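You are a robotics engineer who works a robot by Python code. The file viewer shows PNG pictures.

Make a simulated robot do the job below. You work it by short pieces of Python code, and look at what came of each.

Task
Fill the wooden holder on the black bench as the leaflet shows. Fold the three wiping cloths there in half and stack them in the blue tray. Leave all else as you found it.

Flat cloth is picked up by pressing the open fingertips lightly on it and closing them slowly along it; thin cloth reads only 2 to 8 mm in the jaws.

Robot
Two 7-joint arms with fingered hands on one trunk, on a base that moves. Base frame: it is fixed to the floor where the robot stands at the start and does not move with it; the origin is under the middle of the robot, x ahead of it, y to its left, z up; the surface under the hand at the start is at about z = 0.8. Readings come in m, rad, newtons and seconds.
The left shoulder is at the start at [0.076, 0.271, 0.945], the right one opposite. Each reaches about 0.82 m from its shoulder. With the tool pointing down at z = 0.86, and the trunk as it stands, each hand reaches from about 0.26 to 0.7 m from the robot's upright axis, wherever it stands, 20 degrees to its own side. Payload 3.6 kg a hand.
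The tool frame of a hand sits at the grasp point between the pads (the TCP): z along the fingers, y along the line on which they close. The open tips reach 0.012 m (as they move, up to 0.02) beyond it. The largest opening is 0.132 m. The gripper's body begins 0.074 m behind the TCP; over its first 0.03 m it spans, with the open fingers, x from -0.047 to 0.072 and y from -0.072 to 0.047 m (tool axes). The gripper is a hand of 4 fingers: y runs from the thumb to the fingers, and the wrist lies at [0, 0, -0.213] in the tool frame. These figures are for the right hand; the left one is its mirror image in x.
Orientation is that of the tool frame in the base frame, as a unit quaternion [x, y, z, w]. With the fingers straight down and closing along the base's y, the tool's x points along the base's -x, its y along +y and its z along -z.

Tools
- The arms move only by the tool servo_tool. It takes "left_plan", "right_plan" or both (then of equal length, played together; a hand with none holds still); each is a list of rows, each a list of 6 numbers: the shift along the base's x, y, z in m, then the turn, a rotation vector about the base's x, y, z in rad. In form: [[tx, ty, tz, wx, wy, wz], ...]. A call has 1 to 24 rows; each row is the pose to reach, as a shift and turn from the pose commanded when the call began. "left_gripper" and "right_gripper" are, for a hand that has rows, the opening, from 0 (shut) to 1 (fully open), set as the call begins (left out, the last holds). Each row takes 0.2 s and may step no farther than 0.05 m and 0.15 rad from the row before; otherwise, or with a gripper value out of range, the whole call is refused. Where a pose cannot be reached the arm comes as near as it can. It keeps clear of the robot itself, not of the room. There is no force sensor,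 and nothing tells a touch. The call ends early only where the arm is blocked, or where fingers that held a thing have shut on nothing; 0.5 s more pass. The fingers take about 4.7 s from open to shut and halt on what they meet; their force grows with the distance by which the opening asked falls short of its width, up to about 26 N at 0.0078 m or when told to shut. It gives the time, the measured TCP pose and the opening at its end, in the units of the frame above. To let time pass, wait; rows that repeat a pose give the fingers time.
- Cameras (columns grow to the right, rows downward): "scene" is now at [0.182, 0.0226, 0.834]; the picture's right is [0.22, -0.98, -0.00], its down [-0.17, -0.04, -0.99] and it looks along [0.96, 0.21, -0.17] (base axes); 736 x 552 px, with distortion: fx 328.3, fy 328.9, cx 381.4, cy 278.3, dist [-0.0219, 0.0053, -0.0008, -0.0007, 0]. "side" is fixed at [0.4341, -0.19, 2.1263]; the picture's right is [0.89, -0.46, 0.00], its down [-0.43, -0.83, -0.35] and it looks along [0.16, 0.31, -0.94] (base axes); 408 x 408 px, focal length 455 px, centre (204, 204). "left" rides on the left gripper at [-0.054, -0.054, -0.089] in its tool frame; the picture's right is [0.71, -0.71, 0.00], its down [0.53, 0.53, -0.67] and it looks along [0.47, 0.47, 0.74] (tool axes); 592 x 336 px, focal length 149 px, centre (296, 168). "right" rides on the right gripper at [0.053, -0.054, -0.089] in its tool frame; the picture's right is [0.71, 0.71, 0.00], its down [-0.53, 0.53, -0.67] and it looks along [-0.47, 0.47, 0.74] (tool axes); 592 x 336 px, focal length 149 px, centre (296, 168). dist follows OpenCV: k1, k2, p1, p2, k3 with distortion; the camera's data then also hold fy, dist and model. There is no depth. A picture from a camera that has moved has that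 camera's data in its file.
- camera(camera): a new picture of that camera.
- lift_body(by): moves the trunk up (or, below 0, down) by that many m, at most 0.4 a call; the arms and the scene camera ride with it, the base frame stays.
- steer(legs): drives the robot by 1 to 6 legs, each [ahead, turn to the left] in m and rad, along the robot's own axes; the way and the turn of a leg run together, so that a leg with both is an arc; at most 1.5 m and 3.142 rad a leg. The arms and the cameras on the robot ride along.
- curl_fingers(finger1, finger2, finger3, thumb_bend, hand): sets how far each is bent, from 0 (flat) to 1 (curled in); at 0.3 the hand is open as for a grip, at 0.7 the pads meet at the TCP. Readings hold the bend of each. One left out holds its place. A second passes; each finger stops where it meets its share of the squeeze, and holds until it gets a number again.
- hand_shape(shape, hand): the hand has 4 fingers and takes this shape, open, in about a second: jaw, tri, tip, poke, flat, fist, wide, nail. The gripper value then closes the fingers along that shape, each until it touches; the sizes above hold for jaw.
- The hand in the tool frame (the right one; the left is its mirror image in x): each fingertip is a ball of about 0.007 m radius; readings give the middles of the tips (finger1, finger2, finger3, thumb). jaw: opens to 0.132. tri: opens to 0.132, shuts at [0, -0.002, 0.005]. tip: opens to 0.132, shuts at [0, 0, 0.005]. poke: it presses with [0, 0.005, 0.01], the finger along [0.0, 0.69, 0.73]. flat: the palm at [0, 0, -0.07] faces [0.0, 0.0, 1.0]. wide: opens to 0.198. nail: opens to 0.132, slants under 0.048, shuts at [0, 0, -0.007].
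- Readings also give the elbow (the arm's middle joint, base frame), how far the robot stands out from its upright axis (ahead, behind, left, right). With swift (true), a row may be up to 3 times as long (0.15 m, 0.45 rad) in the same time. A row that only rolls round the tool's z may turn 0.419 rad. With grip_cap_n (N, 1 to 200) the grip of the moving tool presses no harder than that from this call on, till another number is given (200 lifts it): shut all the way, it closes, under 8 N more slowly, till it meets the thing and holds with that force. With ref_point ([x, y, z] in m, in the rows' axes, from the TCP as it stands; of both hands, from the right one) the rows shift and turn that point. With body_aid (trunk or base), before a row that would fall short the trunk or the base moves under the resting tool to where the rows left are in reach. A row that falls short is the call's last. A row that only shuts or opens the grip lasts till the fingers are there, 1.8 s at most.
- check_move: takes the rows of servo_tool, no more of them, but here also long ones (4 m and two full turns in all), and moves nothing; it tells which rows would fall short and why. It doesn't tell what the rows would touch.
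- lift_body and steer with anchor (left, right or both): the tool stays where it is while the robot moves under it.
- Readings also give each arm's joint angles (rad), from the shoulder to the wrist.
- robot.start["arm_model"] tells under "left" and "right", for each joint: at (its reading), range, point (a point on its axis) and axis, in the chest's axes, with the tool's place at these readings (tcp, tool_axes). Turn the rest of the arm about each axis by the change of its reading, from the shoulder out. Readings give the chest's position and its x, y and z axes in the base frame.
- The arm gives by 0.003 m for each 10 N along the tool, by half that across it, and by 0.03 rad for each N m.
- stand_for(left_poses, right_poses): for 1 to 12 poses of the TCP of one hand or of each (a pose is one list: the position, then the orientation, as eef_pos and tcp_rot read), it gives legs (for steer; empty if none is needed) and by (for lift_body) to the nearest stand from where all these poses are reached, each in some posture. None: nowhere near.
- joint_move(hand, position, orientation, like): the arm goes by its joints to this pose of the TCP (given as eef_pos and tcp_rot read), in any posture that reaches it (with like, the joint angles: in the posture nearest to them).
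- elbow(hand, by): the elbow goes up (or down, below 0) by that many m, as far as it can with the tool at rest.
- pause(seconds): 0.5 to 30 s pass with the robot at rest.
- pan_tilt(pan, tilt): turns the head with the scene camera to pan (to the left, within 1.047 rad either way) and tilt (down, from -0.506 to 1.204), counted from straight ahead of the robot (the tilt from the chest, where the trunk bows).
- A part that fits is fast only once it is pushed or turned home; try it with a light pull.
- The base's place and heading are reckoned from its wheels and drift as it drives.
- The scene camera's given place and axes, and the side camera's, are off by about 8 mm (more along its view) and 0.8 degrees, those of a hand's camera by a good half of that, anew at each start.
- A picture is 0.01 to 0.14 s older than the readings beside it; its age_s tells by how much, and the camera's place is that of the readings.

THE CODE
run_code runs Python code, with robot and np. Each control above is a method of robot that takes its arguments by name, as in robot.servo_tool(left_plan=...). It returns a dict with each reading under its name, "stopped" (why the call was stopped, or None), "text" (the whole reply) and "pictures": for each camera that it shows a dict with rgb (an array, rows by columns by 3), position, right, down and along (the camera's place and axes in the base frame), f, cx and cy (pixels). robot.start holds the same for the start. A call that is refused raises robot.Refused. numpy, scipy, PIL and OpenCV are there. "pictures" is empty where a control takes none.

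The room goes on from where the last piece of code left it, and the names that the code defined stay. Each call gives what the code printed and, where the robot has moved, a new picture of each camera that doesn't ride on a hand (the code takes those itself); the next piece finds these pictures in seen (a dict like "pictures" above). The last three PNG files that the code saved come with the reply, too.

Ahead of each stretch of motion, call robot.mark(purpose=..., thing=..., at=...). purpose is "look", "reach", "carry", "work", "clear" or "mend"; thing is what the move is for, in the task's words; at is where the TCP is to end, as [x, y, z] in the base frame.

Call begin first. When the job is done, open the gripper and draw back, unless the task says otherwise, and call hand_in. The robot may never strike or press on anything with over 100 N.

Request:
begin()

```text
The code runs in /workdir/runs/start0.
time_s: 0.0
left_eef_pos: [0.3595, 0.3772, 0.9963]
left_tcp_rot: [0.004, 1.0, 0.001, 0.004]
left_width: 0.1319
left_shape: jaw
left_bend: [0.3, 0.3, 0.3, 0.3]
left_fingertips: [[-0.073, 0.0, 0.0044], [-0.0005, 0.0735, 0.0051], [0.073, -0.0001, 0.005], [0.0002, -0.0723, 0.0052]]
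left_joint angles: [2.775, 1.688, -1.934, 1.881, -0.932, 1.922, -0.84]
left_elbow: [0.1469, 0.538, 1.0952]
right_eef_pos: [0.4191, 0.003, 1.0318]
right_tcp_rot: [0.002, 1.0, 0.001, -0.001]
right_width: 0.1319
right_shape: jaw
right_bend: [0.3, 0.3, 0.3, 0.3]
right_fingertips: [[0.0716, -0.0012, 0.0048], [0.0002, 0.0718, 0.0048], [-0.0732, 0.0003, 0.0049], [0.0001, -0.0737, 0.0054]]
right_joint angles: [2.634, 0.567, -1.676, 1.178, 2.47, -1.721, -0.438]
right_elbow: [0.2818, -0.244, 1.18]
trunk travel left (down, up): [-0.19, 0.485]
robot x, y, heading: [-0.0004, -0.0023, -0.0]
stands out: [0.5, 0.25, 0.61, 0.33]
chest position: [0.0426, 0.0002, 0.9131]
chest axes: [[0.9798, -0.0001, -0.1998], [0.0001, 1.0, -0.0001], [0.1998, 0.0, 0.9798]]
head pan, tilt: [0.22, 0.171]
at 0 s; pictures: scene, side
```

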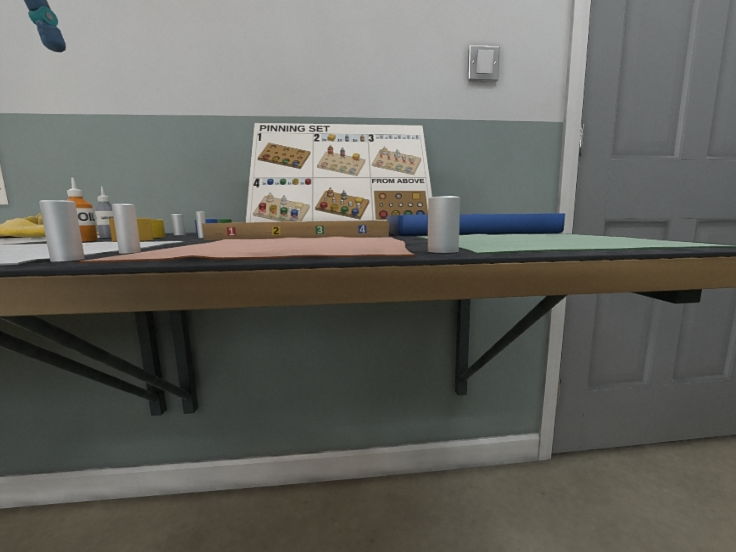

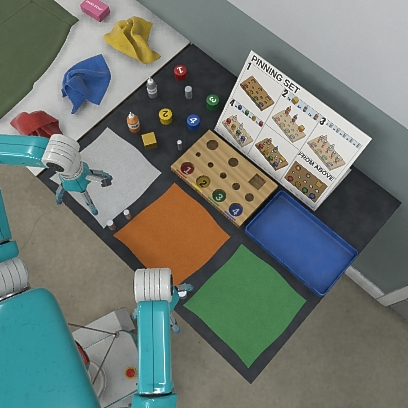

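```python
import json, os
from PIL import Image
import cv2
s=robot.start
print([k for k in s])
for k,v in s['pictures'].items():
    print(k,{a:(b if a!='rgb' else b.shape) for a,b in v.items()})
print(s['arm_model'])
print(os.getcwd(), os.listdir('.'))
def up(img,box,k,name):
    im=Image.fromarray(img).crop(box)
    im=im.resize((int(im.width*k),int(im.height*k)),Image.LANCZOS); im.save(name)
up(s['pictures']['side']['rgb'],(40,20,408,390),3.5,'a.png')
up(s['pictures']['scene']['rgb'],(230,110,450,250),6,'b.png')
print([m for m in dir(robot) if not m.startswith('_')])
```

```text
['stopped', 'text', 'time_s', 'left_eef_pos', 'left_tcp_rot', 'left_width', 'left_shape', 'left_bend', 'left_fingertips', 'left_joint angles', 'left_elbow', 'right_eef_pos', 'right_tcp_rot', 'right_width', 'right_shape', 'right_bend', 'right_fingertips', 'right_joint angles', 'right_elbow', 'trunk travel left (down, up)', 'robot x, y, heading', 'stands out', 'chest position', 'chest axes', 'head pan, tilt', 'pictures', 'arm_model']
scene {'position': array([0.182 , 0.0226, 0.834 ]), 'right': array([ 2.181e-01, -9.759e-01, -1.000e-04]), 'down': array([-0.1678, -0.0373, -0.9851]), 'along': array([ 0.9614,  0.2148, -0.1719]), 'f': 328.3, 'cx': 381.4, 'cy': 278.3, 'fy': 328.9, 'dist': array([-0.0219,  0.0053, -0.0008, -0.0007,  0.    ]), 'model': 'radial', 'age_s': 0.039, 'rgb': (552, 736, 3)}
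right {'position': array([ 0.3663, -0.0511,  1.1206]), 'right': array([-0.7045,  0.7097,  0.0041]), 'down': array([0.5296, 0.522 , 0.6685]), 'along': array([ 0.4722,  0.4732, -0.7437]), 'f': 148.8, 'cx': 296.0, 'cy': 168.0, 'age_s': 0.021, 'rgb': (336, 592, 3)}
left {'position': array([0.4127, 0.3242, 1.0851]), 'right': array([-0.7124, -0.7017, -0.0061]), 'down': array([-0.526 ,  0.5283,  0.6665]), 'along': array([-0.4645,  0.478 , -0.7455]), 'f': 148.8, 'cx': 296.0, 'cy': 168.0, 'age_s': 0.043, 'rgb': (336, 592, 3)}
side {'position': array([ 0.4341, -0.19  ,  2.1263]), 'right': array([ 0.8867, -0.4624,  0.    ]), 'down': array([-0.4332, -0.8307, -0.3496]), 'along': array([ 0.1616,  0.31  , -0.9369]), 'f': 455.2, 'cx': 204.0, 'cy': 204.0, 'age_s': 0.028, 'rgb': (408, 408, 3)}
{'left': {'at': [2.77438, 1.68826, -1.93365, 1.88164, -0.93253, 1.92178, -0.8402], 'range': [[-1.15192, 2.96706], [-0.40143, 2.56563], [-2.56563, 2.56563], [0.03491, 2.51327], [-2.86234, 2.86234], [-2.00713, 2.00713], [-3.00197, 3.00197]], 'point': [[0.0189, 0.2145, 0.0014], [0.0261, 0.2711, 0.0385], [0.0321, 0.3543, 0.0809], [0.0656, 0.5375, 0.1986], [0.1294, 0.5006, 0.2611], [0.2487, 0.3768, 0.3549], [0.2601, 0.3769, 0.3011]], 'axis': [[0.0003, -0.9553, -0.2956], [-0.9336, -0.1061, 0.3421], [-0.0648, -0.8893, -0.4526], [0.7478, 0.2571, -0.6121], [-0.6093, 0.632, -0.4789], [0.6574, 0.7403, 0.1406], [-0.2069, -0.0021, 0.9784]], 'slides': [False, False, False, False, False, False, False], 'tcp': [0.2928, 0.3773, 0.1466], 'tool_axes': [[-0.9783, 0.0066, -0.2069], [0.0061, 1.0, 0.0035], [0.2069, 0.0021, -0.9784]]}, 'right': {'at': [2.633, 0.56688, -1.67639, 1.1781, 2.47016, -1.72177, -0.43738], 'range': [[-1.15192, 2.96706], [-0.40143, 2.56563], [-2.56563, 2.56563], [0.03491, 2.51327], [-2.86234, 2.86234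], [-2.00713, 2.00713], [-3.00197, 3.00197]], 'point': [[0.0189, -0.2146, 0.0013], [0.0287, -0.2715, 0.0373], [0.0725, -0.2718, 0.12], [0.1813, -0.2442, 0.3096], [0.2268, -0.1727, 0.3562], [0.3017, 0.0023, 0.4019], [0.3126, 0.0025, 0.348]], 'axis': [[-0.0003, -0.9554, 0.2955], [0.8739, -0.1439, -0.4644], [0.4689, -0.0031, 0.8833], [-0.8555, 0.2473, 0.455], [0.3825, 0.894, 0.2334], [0.8869, -0.4261, 0.1784], [0.1985, 0.0027, -0.9801]], 'slides': [False, False, False, False, False, False, False], 'tcp': [0.344, 0.0029, 0.1932], 'tool_axes': [[-0.9801, 0.0027, -0.1985], [0.0021, 1.0, 0.0032], [0.1985, 0.0027, -0.9801]]}}
/workdir/runs/start0 ['now.json', '.link', '.new', '.mark', '.shown', 'printed.txt', 'pics']
['Refused', 'start']
at 0 s; pictures: a.png, b.png
```

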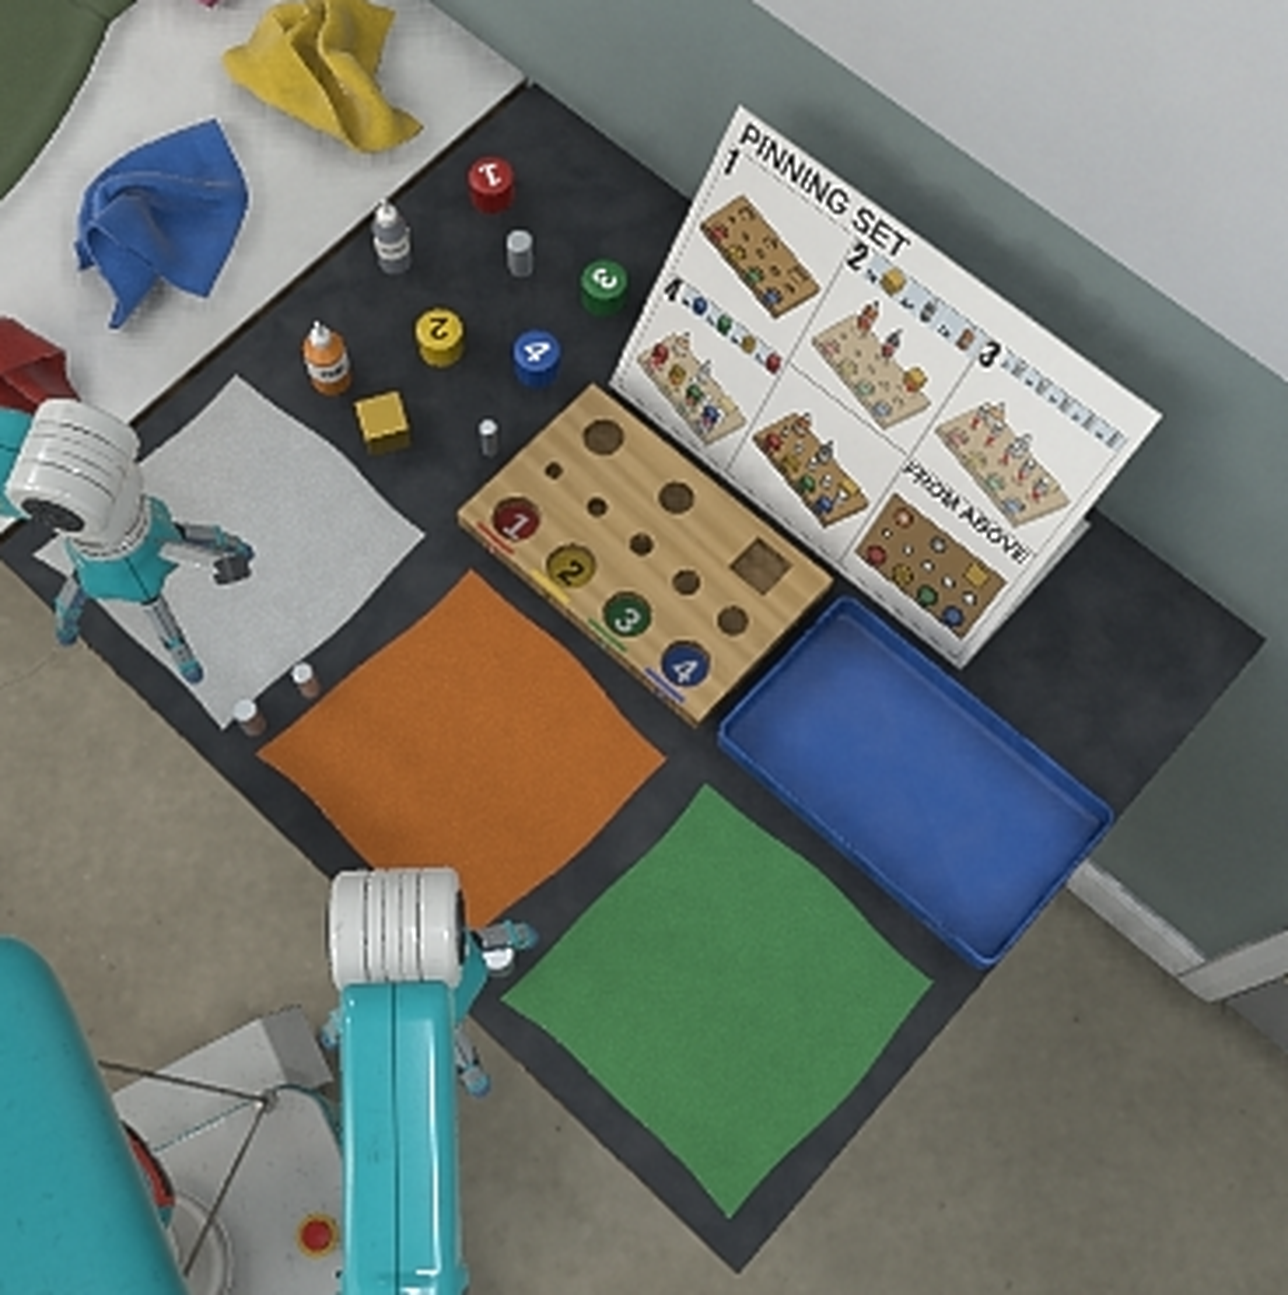

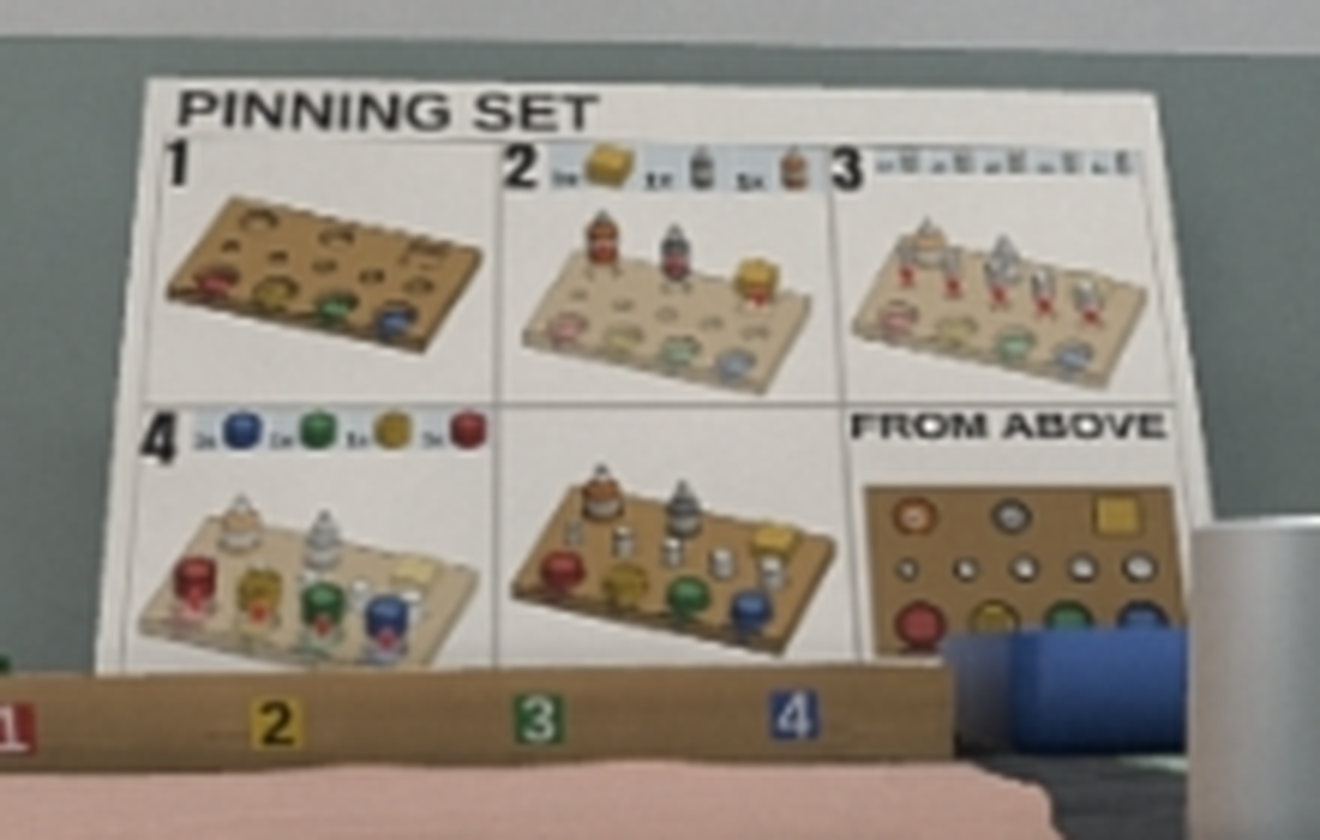

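```python
up(s['pictures']['left']['rgb'],(0,0,592,336),2.4,'a.png')
up(s['pictures']['right']['rgb'],(0,0,592,336),2.4,'b.png')
up(s['pictures']['scene']['rgb'],(0,160,380,290),4,'c.png')
def ray(c,u,v):
    if 'dist' in c and c.get('dist') is not None:
        K=np.array([[c['f'],0,c['cx']],[0,c.get('fy',c['f']),c['cy']],[0,0,1]])
        p=cv2.undistortPoints(np.array([[[u,v]]],float),K,np.array(c['dist'],float))[0,0]
    else:
        p=[(u-c['cx'])/c['f'],(v-c['cy'])/c['f']]
    d=np.array(c['right'])*p[0]+np.array(c['down'])*p[1]+np.array(c['along'])
    return np.array(c['position']),d/np.linalg.norm(d)
def onz(c,u,v,z):
    o,d=ray(c,u,v); return o+d*(z-o[2])/d[2]
def proj(c,P):
    P=np.atleast_2d(P)-np.array(c['position'])
    X=np.stack([P@c['right'],P@c['down'],P@c['along']],1)
    x=X[:,0]/X[:,2]; y=X[:,1]/X[:,2]
    if 'dist' in c and c.get('dist') is not None:
        k1,k2,p1,p2,k3=c['dist']; r2=x*x+y*y; g=1+k1*r2+k2*r2*r2+k3*r2**3
        x,y=x*g+2*p1*x*y+p2*(r2+2*x*x), y*g+p1*(r2+2*y*y)+2*p2*x*y
    return np.stack([x*c['f']+c['cx'],y*c.get('fy',c['f'])+c['cy']],1)
def tri(*obs):
    A=np.zeros((3,3));b=np.zeros(3);R=[]
    for c,u,v in obs:
        o,d=ray(c,u,v);M=np.eye(3)-np.outer(d,d);A+=M;b+=M@o;R.append((o,M))
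    P=np.linalg.solve(A,b)
    return P,[round(float(np.linalg.norm(M@(P-o))),4) for o,M in R]
S0=s['pictures']
np.set_printoptions(precision=4,suppress=True,linewidth=160)
for n,(u,v) in dict(b1=(738,1272),b2=(1265,637),b3=(533,83),b4=(0,545),h1=(459,515),h2=(697,715),h3=(832,578),h4=(592,384),t1=(720,735),t2=(985,968),t3=(1113,817),t4=(845,595),g1=(501,998),g2=(730,1217),g3=(933,982),g4=(707,785),o1=(258,752),o3=(666,759),o4=(472,570),w1=(33,553),w2=(222,728),w3=(425,535),w4=(237,375),red=(490,195),gr=(604,297),blue=(536,367),yel=(440,347),oil=(330,378),grey=(394,260),brass=(385,432),p1=(520,267),p2=(489,448),p3=(309,690),p4=(253,727),p5=(499,960)).items():
    print(n,onz(S0['side'],40+u/3.5-.5,20+v/3.5-.5,0.8))
```

```text
b1 [ 0.5349 -0.2685  0.8   ]
b2 [ 1.2109 -0.0276  0.8   ]
b3 [0.9083 0.8141 0.8   ]
b4 [0.2435 0.5779 0.8   ]
h1 [0.6271 0.4117 0.8   ]
h2 [0.727  0.1425 0.8   ]
h3 [0.8982 0.1998 0.8   ]
h4 [0.7988 0.4762 0.8   ]
t1 [0.7359 0.1173 0.8   ]
t2 [ 0.8313 -0.1595  0.8   ]
t3 [ 0.9976 -0.1018  0.8   ]
t4 [0.9001 0.1801 0.8   ]
g1 [0.4658 0.0036 0.8   ]
g2 [ 0.5491 -0.2307  0.8   ]
g3 [ 0.7871 -0.1493  0.8   ]
g4 [0.7039 0.0832 0.8   ]
o1 [0.3731 0.289  0.8   ]
o3 [0.6838 0.12   0.8   ]
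o4 [0.6135 0.3571 0.8   ]
w1 [0.2673 0.5565 0.8   ]
w2 [0.354  0.3236 0.8   ]
w3 [0.5908 0.408  0.8   ]
w4 [0.5047 0.6405 0.8   ]
red [0.8083 0.712  0.8   ]
gr [0.8536 0.5556 0.8   ]
blue [0.7601 0.5171 0.8   ]
yel [0.6887 0.5789 0.8   ]
oil [0.5816 0.5968 0.8   ]
grey [0.6914 0.6875 0.8   ]
brass [0.6033 0.5206 0.8   ]
p1 [0.7969 0.6235 0.8   ]
p2 [0.6821 0.4606 0.8   ]
p3 [0.4357 0.3205 0.8   ]
p4 [0.3784 0.3119 0.8   ]
p5 [0.4782 0.0321 0.8   ]
at 0 s; pictures: a.png, b.png, c.png
```

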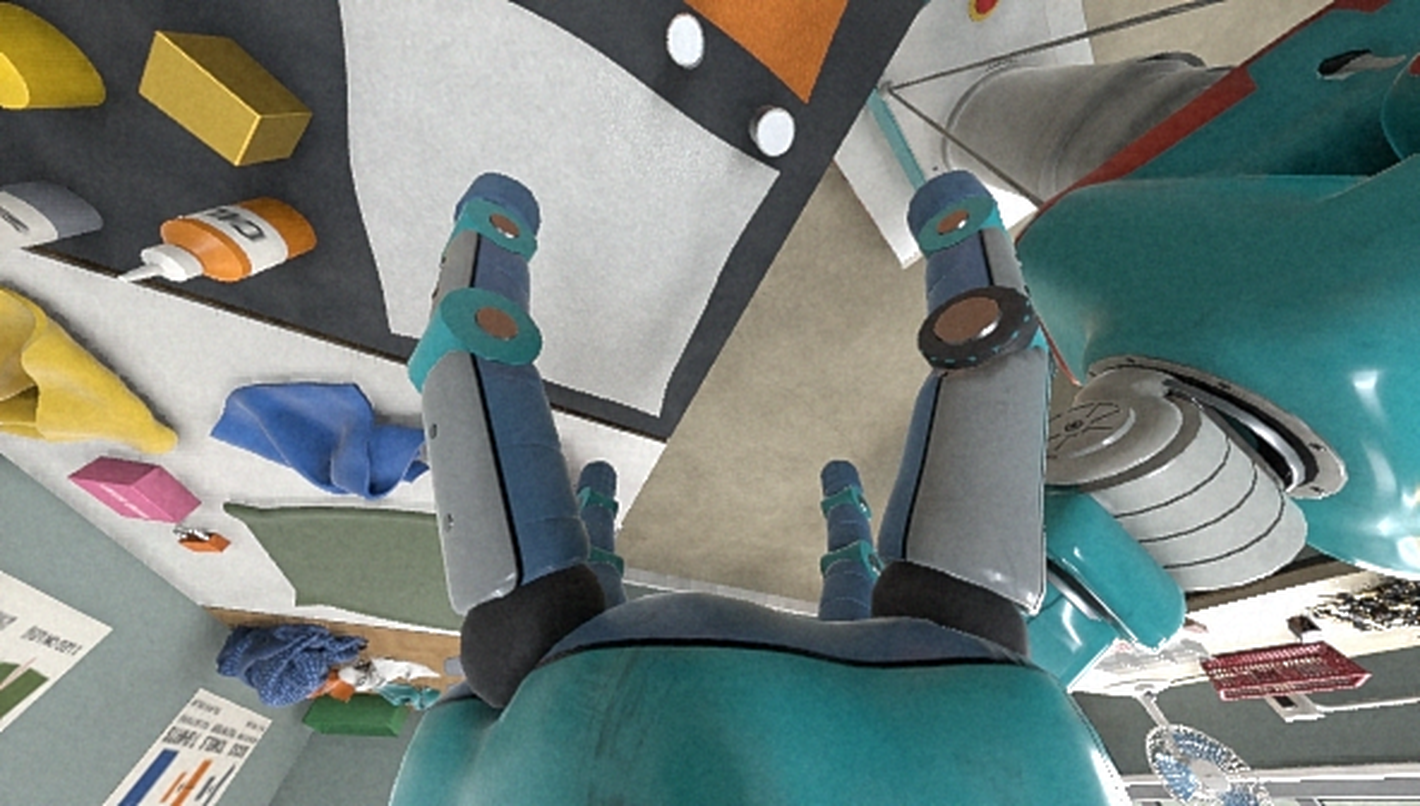

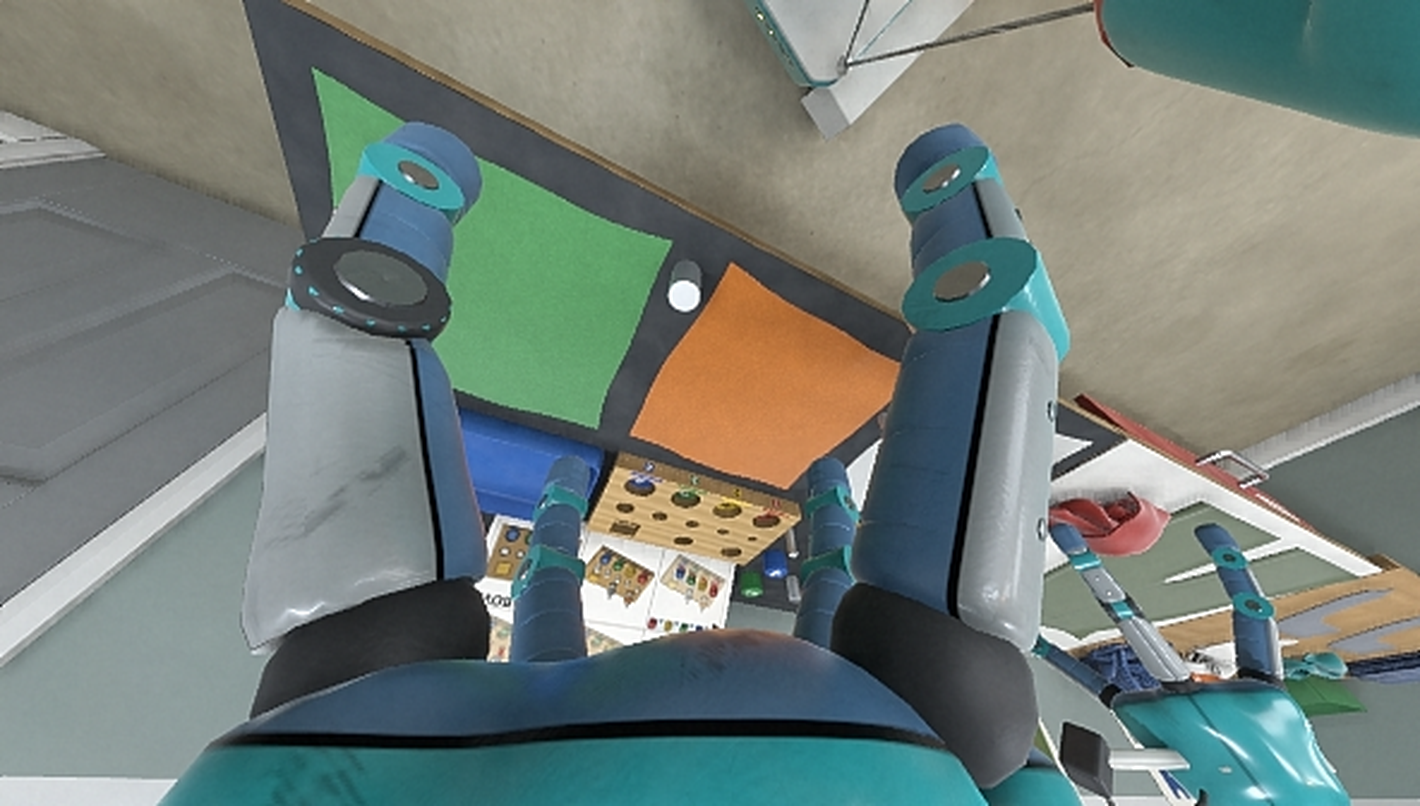

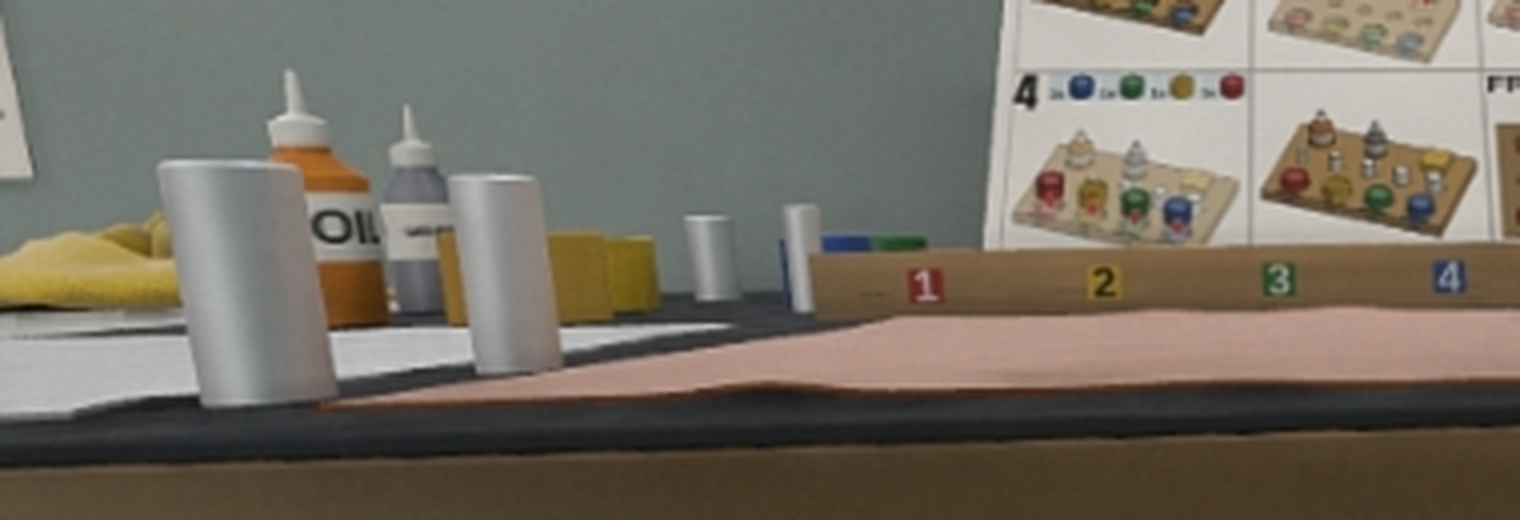

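```python
import time
from scipy.spatial.transform import Rotation as Rot
def Rdown(yaw):  # yaw deg about base z of the start orientation
    return Rot.from_euler('z',yaw,degrees=True)*Rot.from_quat([0,1,0,0])
def pose(p,R): return [float(x) for x in p]+[float(x) for x in R.as_quat()]
Q=Rdown(19)
items=dict(red=[.808,.712,.82],gr=[.854,.556,.82],p1=[.797,.6235,.83],grey=[.691,.6875,.84],sq=[.845,.24,.85],oilh=[.775,.43,.86])
for k,p in items.items():
    r=robot.stand_for(left_poses=[pose(p,Q)])
    print(k,r['text'])
r=robot.stand_for(left_poses=[pose(p,Q) for p in items.values()]);print(r)
print(onz(S0['side'],40+300/3.5,20+1010/3.5,0.2),onz(S0['side'],40+300/3.5,20+1010/3.5,0.3))
print(s['text'])
print(open('now.json').read()[:1500]); print(os.listdir('pics'))
```

```text
red legs: [[0.0, 0.927], [0.375, 0.0], [0.0, -1.45]]
by: 0.2
gr legs: [[0.0, 0.244], [0.3092, 0.0], [0.0, -0.506]]
by: 0.1
p1 legs: [[0.0, 0.244], [0.3092, 0.0], [0.0, -0.506]]
by: 0.1
grey legs: [[0.0, 0.244], [0.3092, 0.0], [0.0, -0.244]]
by: 0.1
sq legs: [[0.3, 0.0], [0.0, -0.262]]
by: 0.1
oilh legs: [[0.3, 0.0]]
by: 0.1
{'stopped': None, 'text': 'legs: [[0.0, 0.244], [0.3092, 0.0], [0.0, -0.506]]\nby: 0.1', 'legs': [[0.0, 0.244], [0.3092, 0.0], [0.0, -0.506]], 'by': 0.1, 'pictures': {}}
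[0.2629 0.1863 0.2   ] [0.2718 0.1667 0.3   ]
time_s: 0.0
left_eef_pos: [0.3595, 0.3772, 0.9963]
left_tcp_rot: [0.004, 1.0, 0.001, 0.004]
left_width: 0.1319
left_shape: jaw
left_bend: [0.3, 0.3, 0.3, 0.3]
left_fingertips: [[-0.073, 0.0, 0.0044], [-0.0005, 0.0735, 0.0051], [0.073, -0.0001, 0.005], [0.0002, -0.0723, 0.0052]]
left_joint angles: [2.775, 1.688, -1.934, 1.881, -0.932, 1.922, -0.84]
left_elbow: [0.1469, 0.538, 1.0952]
right_eef_pos: [0.4191, 0.003, 1.0318]
right_tcp_rot: [0.002, 1.0, 0.001, -0.001]
right_width: 0.1319
right_shape: jaw
right_bend: [0.3, 0.3, 0.3, 0.3]
right_fingertips: [[0.0716, -0.0012, 0.0048], [0.0002, 0.0718, 0.0048], [-0.0732, 0.0003, 0.0049], [0.0001, -0.0737, 0.0054]]
right_joint angles: [2.634, 0.567, -1.676, 1.178, 2.47, -1.721, -0.438]
right_elbow: [0.2818, -0.244, 1.18]
trunk travel left (down, up): [-0.19, 0.485]
robot x, y, heading: [-0.0004, -0.0023, -0.0]
stands out: [0.5, 0.25, 0.61, 0.33]
chest position: [0.0426, 0.0002, 0.9131]
chest axes: [[0.9798, -0.0001, -0.1998], [0.0001, 1.0, -0.0001], [0.1998, 0.0, 0.9798]]
head pan, tilt: [0.22, 0.171]
{"scene": "pics/001_scene", "side": "pics/001_side"}
['001_scene.png', '000_scene.png', '000_left.json', '000_left.png', '000_scene.json', '001_side.png', '001_side.json', '000_right.png', '000_side.json', '001_scene.json', '000_right.json', '000_side.png']
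at 0 s; pictures: scene, side
```

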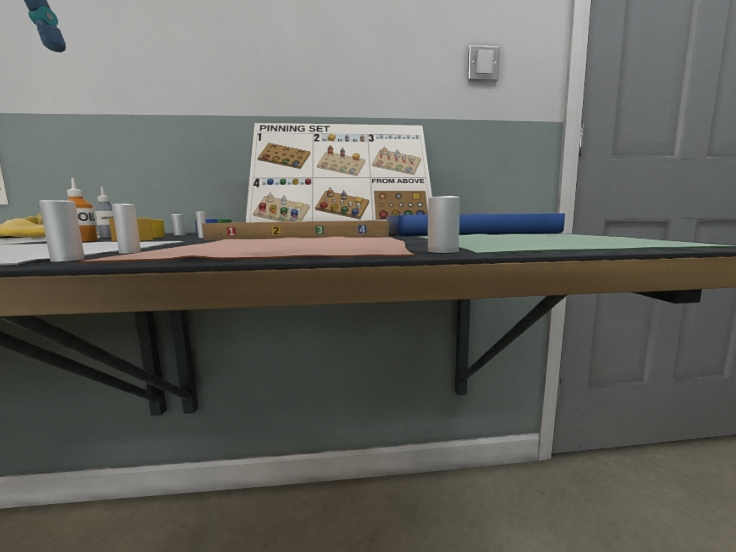

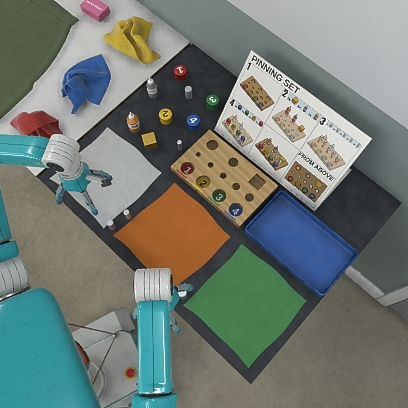

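```python
L=S0['left']
def ony(c,u,v,y):
    o,d=ray(c,u,v); return o+d*(y-o[1])/d[1]
for n,(u,v) in dict(colbase=(947,125),coltop1=(1000,65),col2=(1200,62),col3=(1020,190),col4=(1120,150),red1=(1065,190),red2=(1250,85),red3=(1330,15),cam=(1340,62),cam2=(1400,100),wire=(885,88),basec=(905,265),basec2=(835,160)).items():
    o,d=ray(L,u/2.4,v/2.4)
    print(n,d,ony(L,u/2.4,v/2.4,0),ony(L,u/2.4,v/2.4,0.1))
up(L['rgb'],(330,0,592,230),5,'a.png')
up(S0['side']['rgb'],(0,220,200,408),6,'b.png')
```

```text
colbase [-0.3682 -0.2786 -0.887 ] [-0.0159  0.      0.0528] [0.1163 0.1    0.3712]
coltop1 [-0.3404 -0.37   -0.8644] [0.1144 0.     0.3276] [0.2064 0.1    0.5613]
col2 [-0.482  -0.5077 -0.7141] [0.1049 0.     0.6291] [0.1999 0.1    0.7698]
col3 [-0.529  -0.307  -0.7911] [-0.146   0.      0.2496] [0.0264 0.1    0.5073]
col4 [-0.5413 -0.4178 -0.7297] [-0.0073  0.      0.5188] [0.1222 0.1    0.6935]
red1 [-0.5605 -0.349  -0.751 ] [-0.108   0.      0.3874] [0.0526 0.1    0.6026]
red2 [-0.531  -0.5215 -0.6679] [0.0826 0.     0.6699] [0.1844 0.1    0.798 ]
red3 [-0.4954 -0.5765 -0.6498] [0.1342 0.     0.7197] [0.2201 0.1    0.8324]
cam [-0.5435 -0.564  -0.6217] [0.1003 0.     0.7278] [0.1966 0.1    0.838 ]
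cam2 [-0.597  -0.5678 -0.5668] [0.0719 0.     0.7615] [0.177  0.1    0.8613]
wire [-0.2453 -0.2332 -0.941 ] [ 0.0717  0.     -0.2228] [0.1769 0.1    0.1806]
basec [-0.5397 -0.0905 -0.837 ] [-1.5214  0.     -1.9145] [-0.9248  0.1    -0.9893]
basec2 [-0.2818 -0.1005 -0.9542] [-0.496   0.     -1.9918] [-0.2157  0.1    -1.0427]
at 0 s; pictures: a.png, b.png
```

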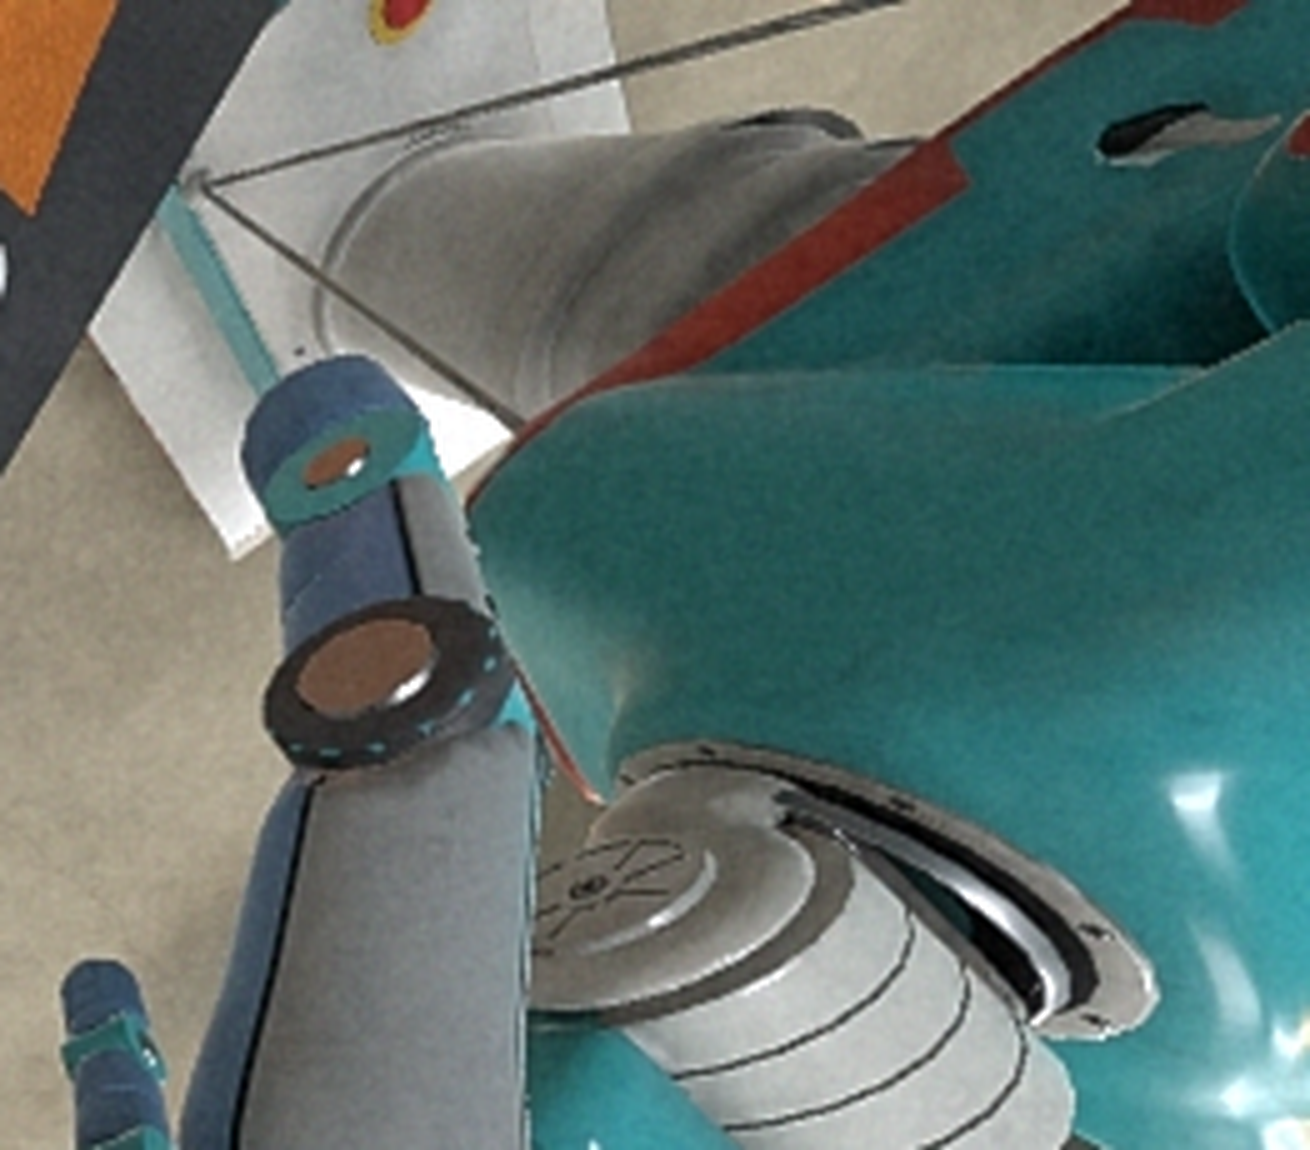

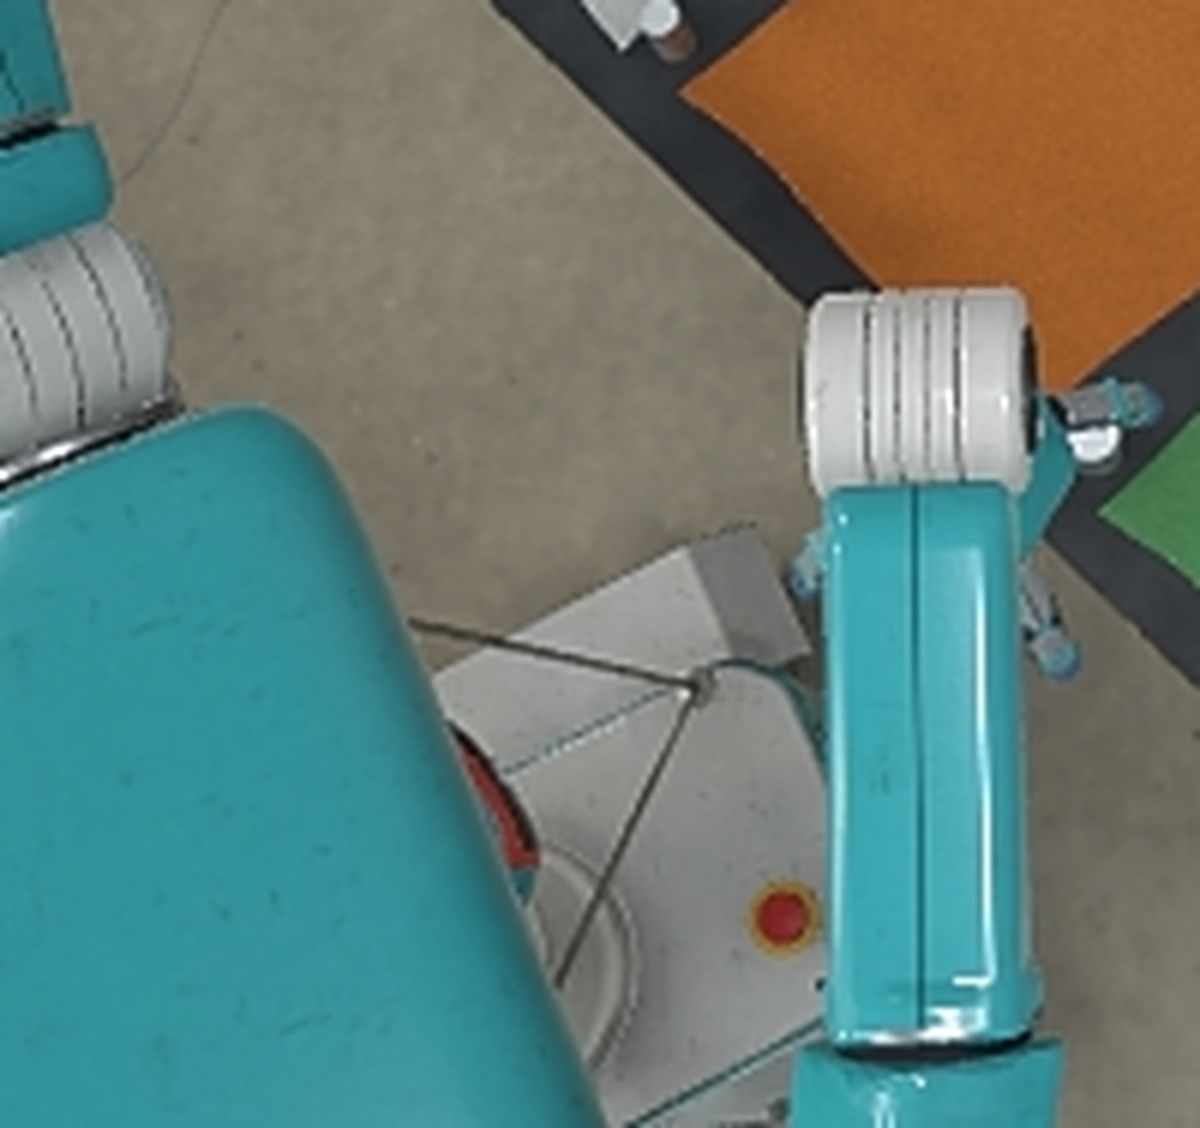

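```python
def show(r,keys=None):
    print(r['text'])
robot.mark(purpose="look",thing="wooden holder and parts on the black bench",at=[0.36,0.377,1.2])
r=robot.lift_body(by=0.2); show(r)
r=robot.pan_tilt(pan=0.42,tilt=0.38); show(r)
P1={k:robot.camera(camera=k)['pictures'][k] for k in ['scene','left','right']}
for k,v in P1.items(): print(k,{a:b for a,b in v.items() if a!='rgb'})
up(P1['left']['rgb'],(0,0,592,336),2.4,'a.png')
up(P1['right']['rgb'],(0,0,592,336),2.4,'b.png')
```

```text
time_s: 3.0
left_eef_pos: [0.3597, 0.3777, 1.1957]
left_tcp_rot: [0.004, 1.0, 0.0, 0.002]
left_width: 0.1319
left_shape: jaw
left_bend: [0.3, 0.3, 0.3, 0.3]
left_fingertips: [[-0.073, 0.0, 0.0044], [-0.0005, 0.0735, 0.0051], [0.073, -0.0001, 0.005], [0.0002, -0.0723, 0.0052]]
left_joint angles: [1.967, 1.576, -1.225, 1.777, -1.016, 2.014, -0.81]
left_elbow: [0.1581, 0.5361, 1.2721]
right_eef_pos: [0.4199, 0.0028, 1.2308]
right_tcp_rot: [0.001, 1.0, 0.002, 0.001]
right_width: 0.1319
right_shape: jaw
right_bend: [0.3, 0.3, 0.3, 0.3]
right_fingertips: [[0.0716, -0.0012, 0.0048], [0.0002, 0.0718, 0.0048], [-0.0732, 0.0003, 0.0049], [0.0001, -0.0737, 0.0054]]
right_joint angles: [2.161, 0.417, -1.08, 1.016, 1.97, -2.009, -0.342]
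right_elbow: [0.3068, -0.2289, 1.312]
trunk travel left (down, up): [-0.39, 0.285]
robot x, y, heading: [-0.0004, -0.0023, -0.0]
stands out: [0.5, 0.25, 0.61, 0.34]
chest position: [0.0103, 0.0001, 1.1128]
chest axes: [[0.9991, -0.0001, -0.0434], [0.0001, 1.0, -0.0001], [0.0434, 0.0001, 0.9991]]
head pan, tilt: [0.22, 0.171]
time_s: 4.2
left_eef_pos: [0.3594, 0.3776, 1.1963]
left_tcp_rot: [0.004, 1.0, 0.0, 0.002]
left_width: 0.1319
left_shape: jaw
left_bend: [0.3, 0.3, 0.3, 0.3]
left_fingertips: [[-0.073, 0.0, 0.0044], [-0.0005, 0.0735, 0.0051], [0.073, -0.0001, 0.005], [0.0002, -0.0723, 0.0052]]
left_joint angles: [1.969, 1.576, -1.225, 1.777, -1.016, 2.014, -0.81]
left_elbow: [0.1582, 0.536, 1.273]
right_eef_pos: [0.4193, 0.0029, 1.2321]
right_tcp_rot: [0.001, 1.0, 0.001, 0.001]
right_width: 0.1319
right_shape: jaw
right_bend: [0.3, 0.3, 0.3, 0.3]
right_fingertips: [[0.0716, -0.0012, 0.0048], [0.0002, 0.0718, 0.0048], [-0.0732, 0.0003, 0.0049], [0.0001, -0.0737, 0.0054]]
right_joint angles: [2.162, 0.415, -1.08, 1.011, 1.972, -2.012, -0.346]
right_elbow: [0.3062, -0.228, 1.313]
trunk travel left (down, up): [-0.39, 0.285]
robot x, y, heading: [-0.0004, -0.0023, -0.0]
stands out: [0.5, 0.25, 0.61, 0.34]
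chest position: [0.01, 0.0001, 1.1129]
chest axes: [[0.9991, -0.0001, -0.0431], [0.0001, 1.0, -0.0001], [0.0431, 0.0001, 0.9991]]
head pan, tilt: [0.422, 0.382]
scene {'position': array([0.1709, 0.0421, 1.0204]), 'right': array([ 0.4091, -0.9125, -0.0003]), 'down': array([-0.341 , -0.1526, -0.9276]), 'along': array([ 0.8464,  0.3796, -0.3736]), 'f': 328.3, 'cx': 381.4, 'cy': 278.3, 'fy': 328.9, 'dist': array([-0.0219,  0.0053, -0.0008, -0.0007,  0.    ]), 'model': 'radial', 'age_s': 0.043}
left {'position': array([0.4124, 0.3247, 1.2849]), 'right': array([-0.7132, -0.7009, -0.0025]), 'down': array([-0.5236,  0.5304,  0.6667]), 'along': array([-0.466 ,  0.4769, -0.7453]), 'f': 148.8, 'cx': 296.0, 'cy': 168.0, 'age_s': 0.047}
right {'position': array([ 0.3662, -0.0512,  1.3207]), 'right': array([-0.706 ,  0.7082,  0.001 ]), 'down': array([0.5263, 0.5237, 0.67  ]), 'along': array([ 0.474 ,  0.4735, -0.7424]), 'f': 148.8, 'cx': 296.0, 'cy': 168.0, 'age_s': 0.025}
at 4 s; pictures: scene, side, a.png, b.png
```

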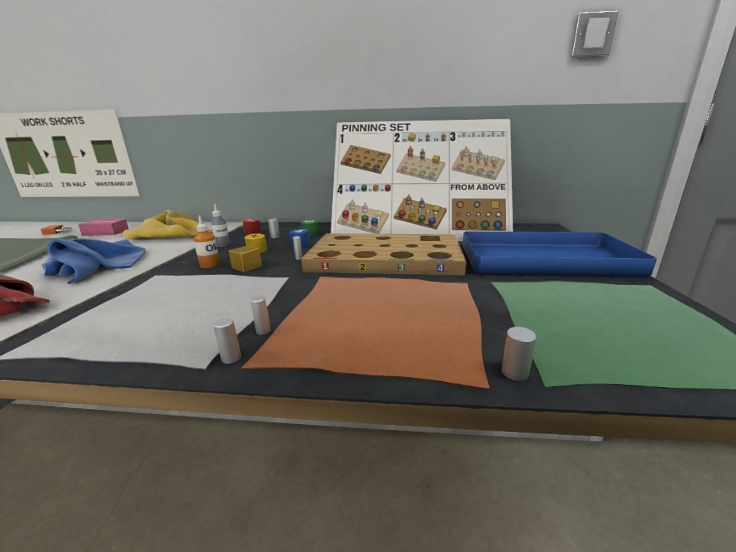

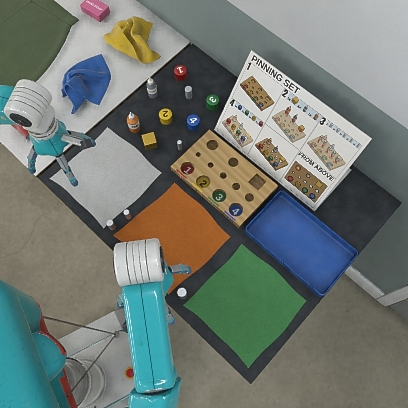

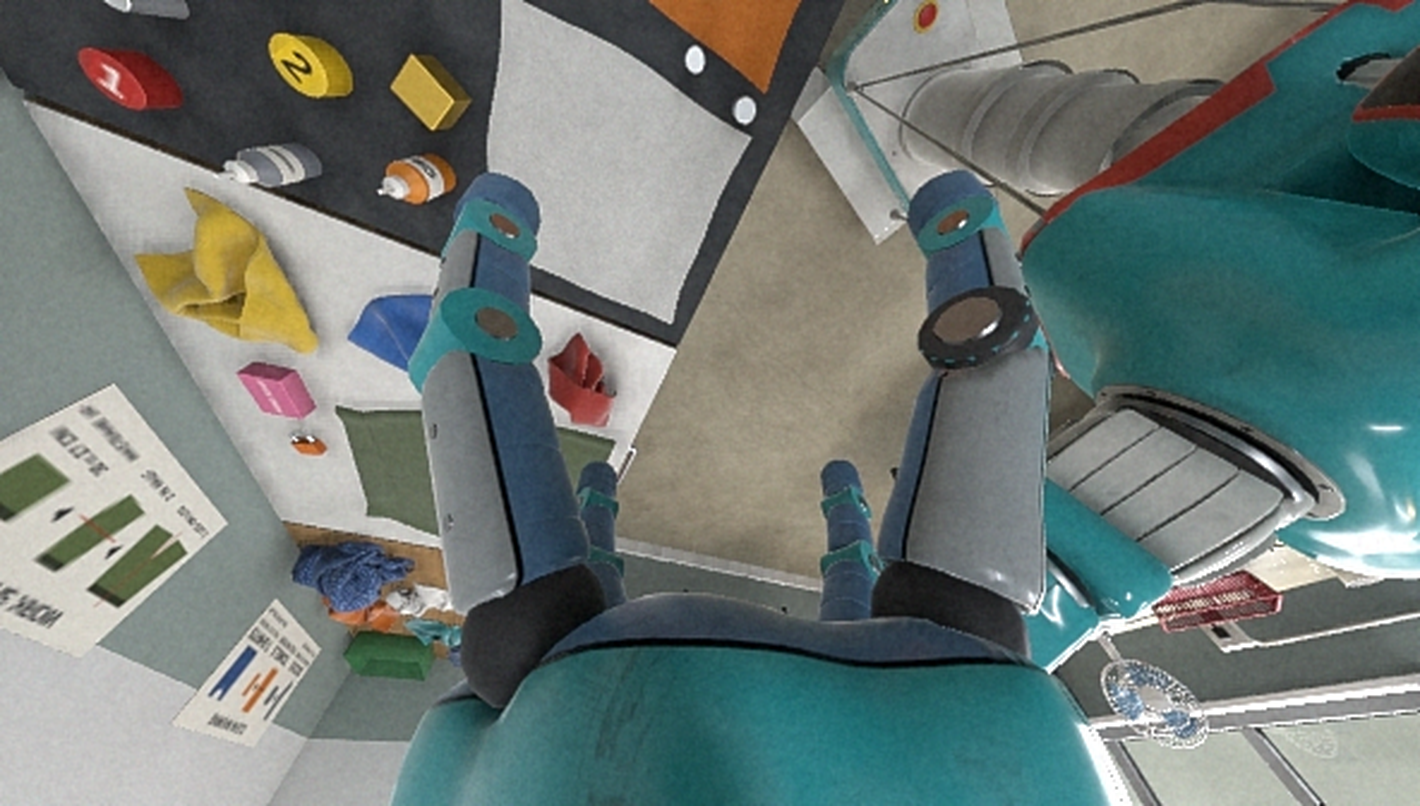

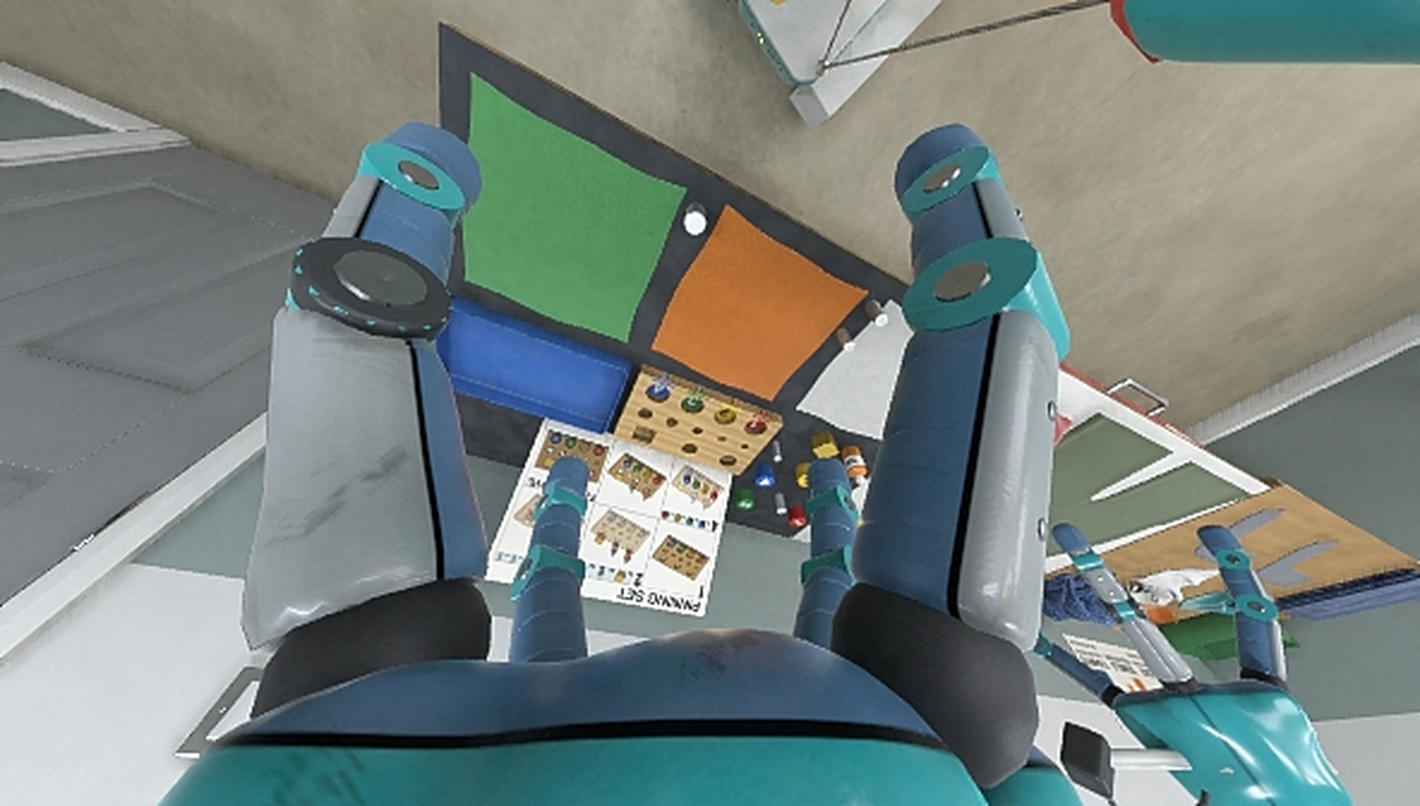

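```python
from PIL import ImageDraw
def zoom(c,box,k,name,pts=None,step=10,lines=None,gamma=1.0):
    img=c['rgb'] if isinstance(c,dict) else c
    if gamma!=1: img=(255*(img/255.)**gamma).astype(np.uint8)
    x0,y0,x1,y1=[int(b) for b in box]
    im=Image.fromarray(img).crop((x0,y0,x1,y1)).resize((int((x1-x0)*k),int((y1-y0)*k)),Image.BICUBIC)
    d=ImageDraw.Draw(im)
    f=lambda u,v:((u-x0+.5)*k,(v-y0+.5)*k)
    if step:
        for u in range((x0//step+1)*step,x1,step):
            X=f(u,0)[0]; d.line([X,0,X,8],fill=(255,255,0)); d.text((X+2,8),str(u),fill=(255,255,0))
        for v in range((y0//step+1)*step,y1,step):
            Y=f(0,v)[1]; d.line([0,Y,8,Y],fill=(255,255,0)); d.text((10,Y-5),str(v),fill=(255,255,0))
    if pts is not None:
        for u,v in pts:
            X,Y=f(u,v); d.line([X-4,Y,X+4,Y],fill=(255,0,255)); d.line([X,Y-4,X,Y+4],fill=(255,0,255))
    if lines is not None:
        for ln in lines:
            d.line([f(u,v) for u,v in ln],fill=(0,255,255),width=1)
    if name: im.save(name)
    return im
P1['side']=seen['side']
zoom(P1['scene'],(320,110,520,285),7,'a.png')
zoom(P1['scene'],(180,190,340,290),9,'b.png')
zoom(P1['side'],(115,55,295,235),8,'c.png')
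```

```text
at 4 s; pictures: a.png, b.png, c.png
```

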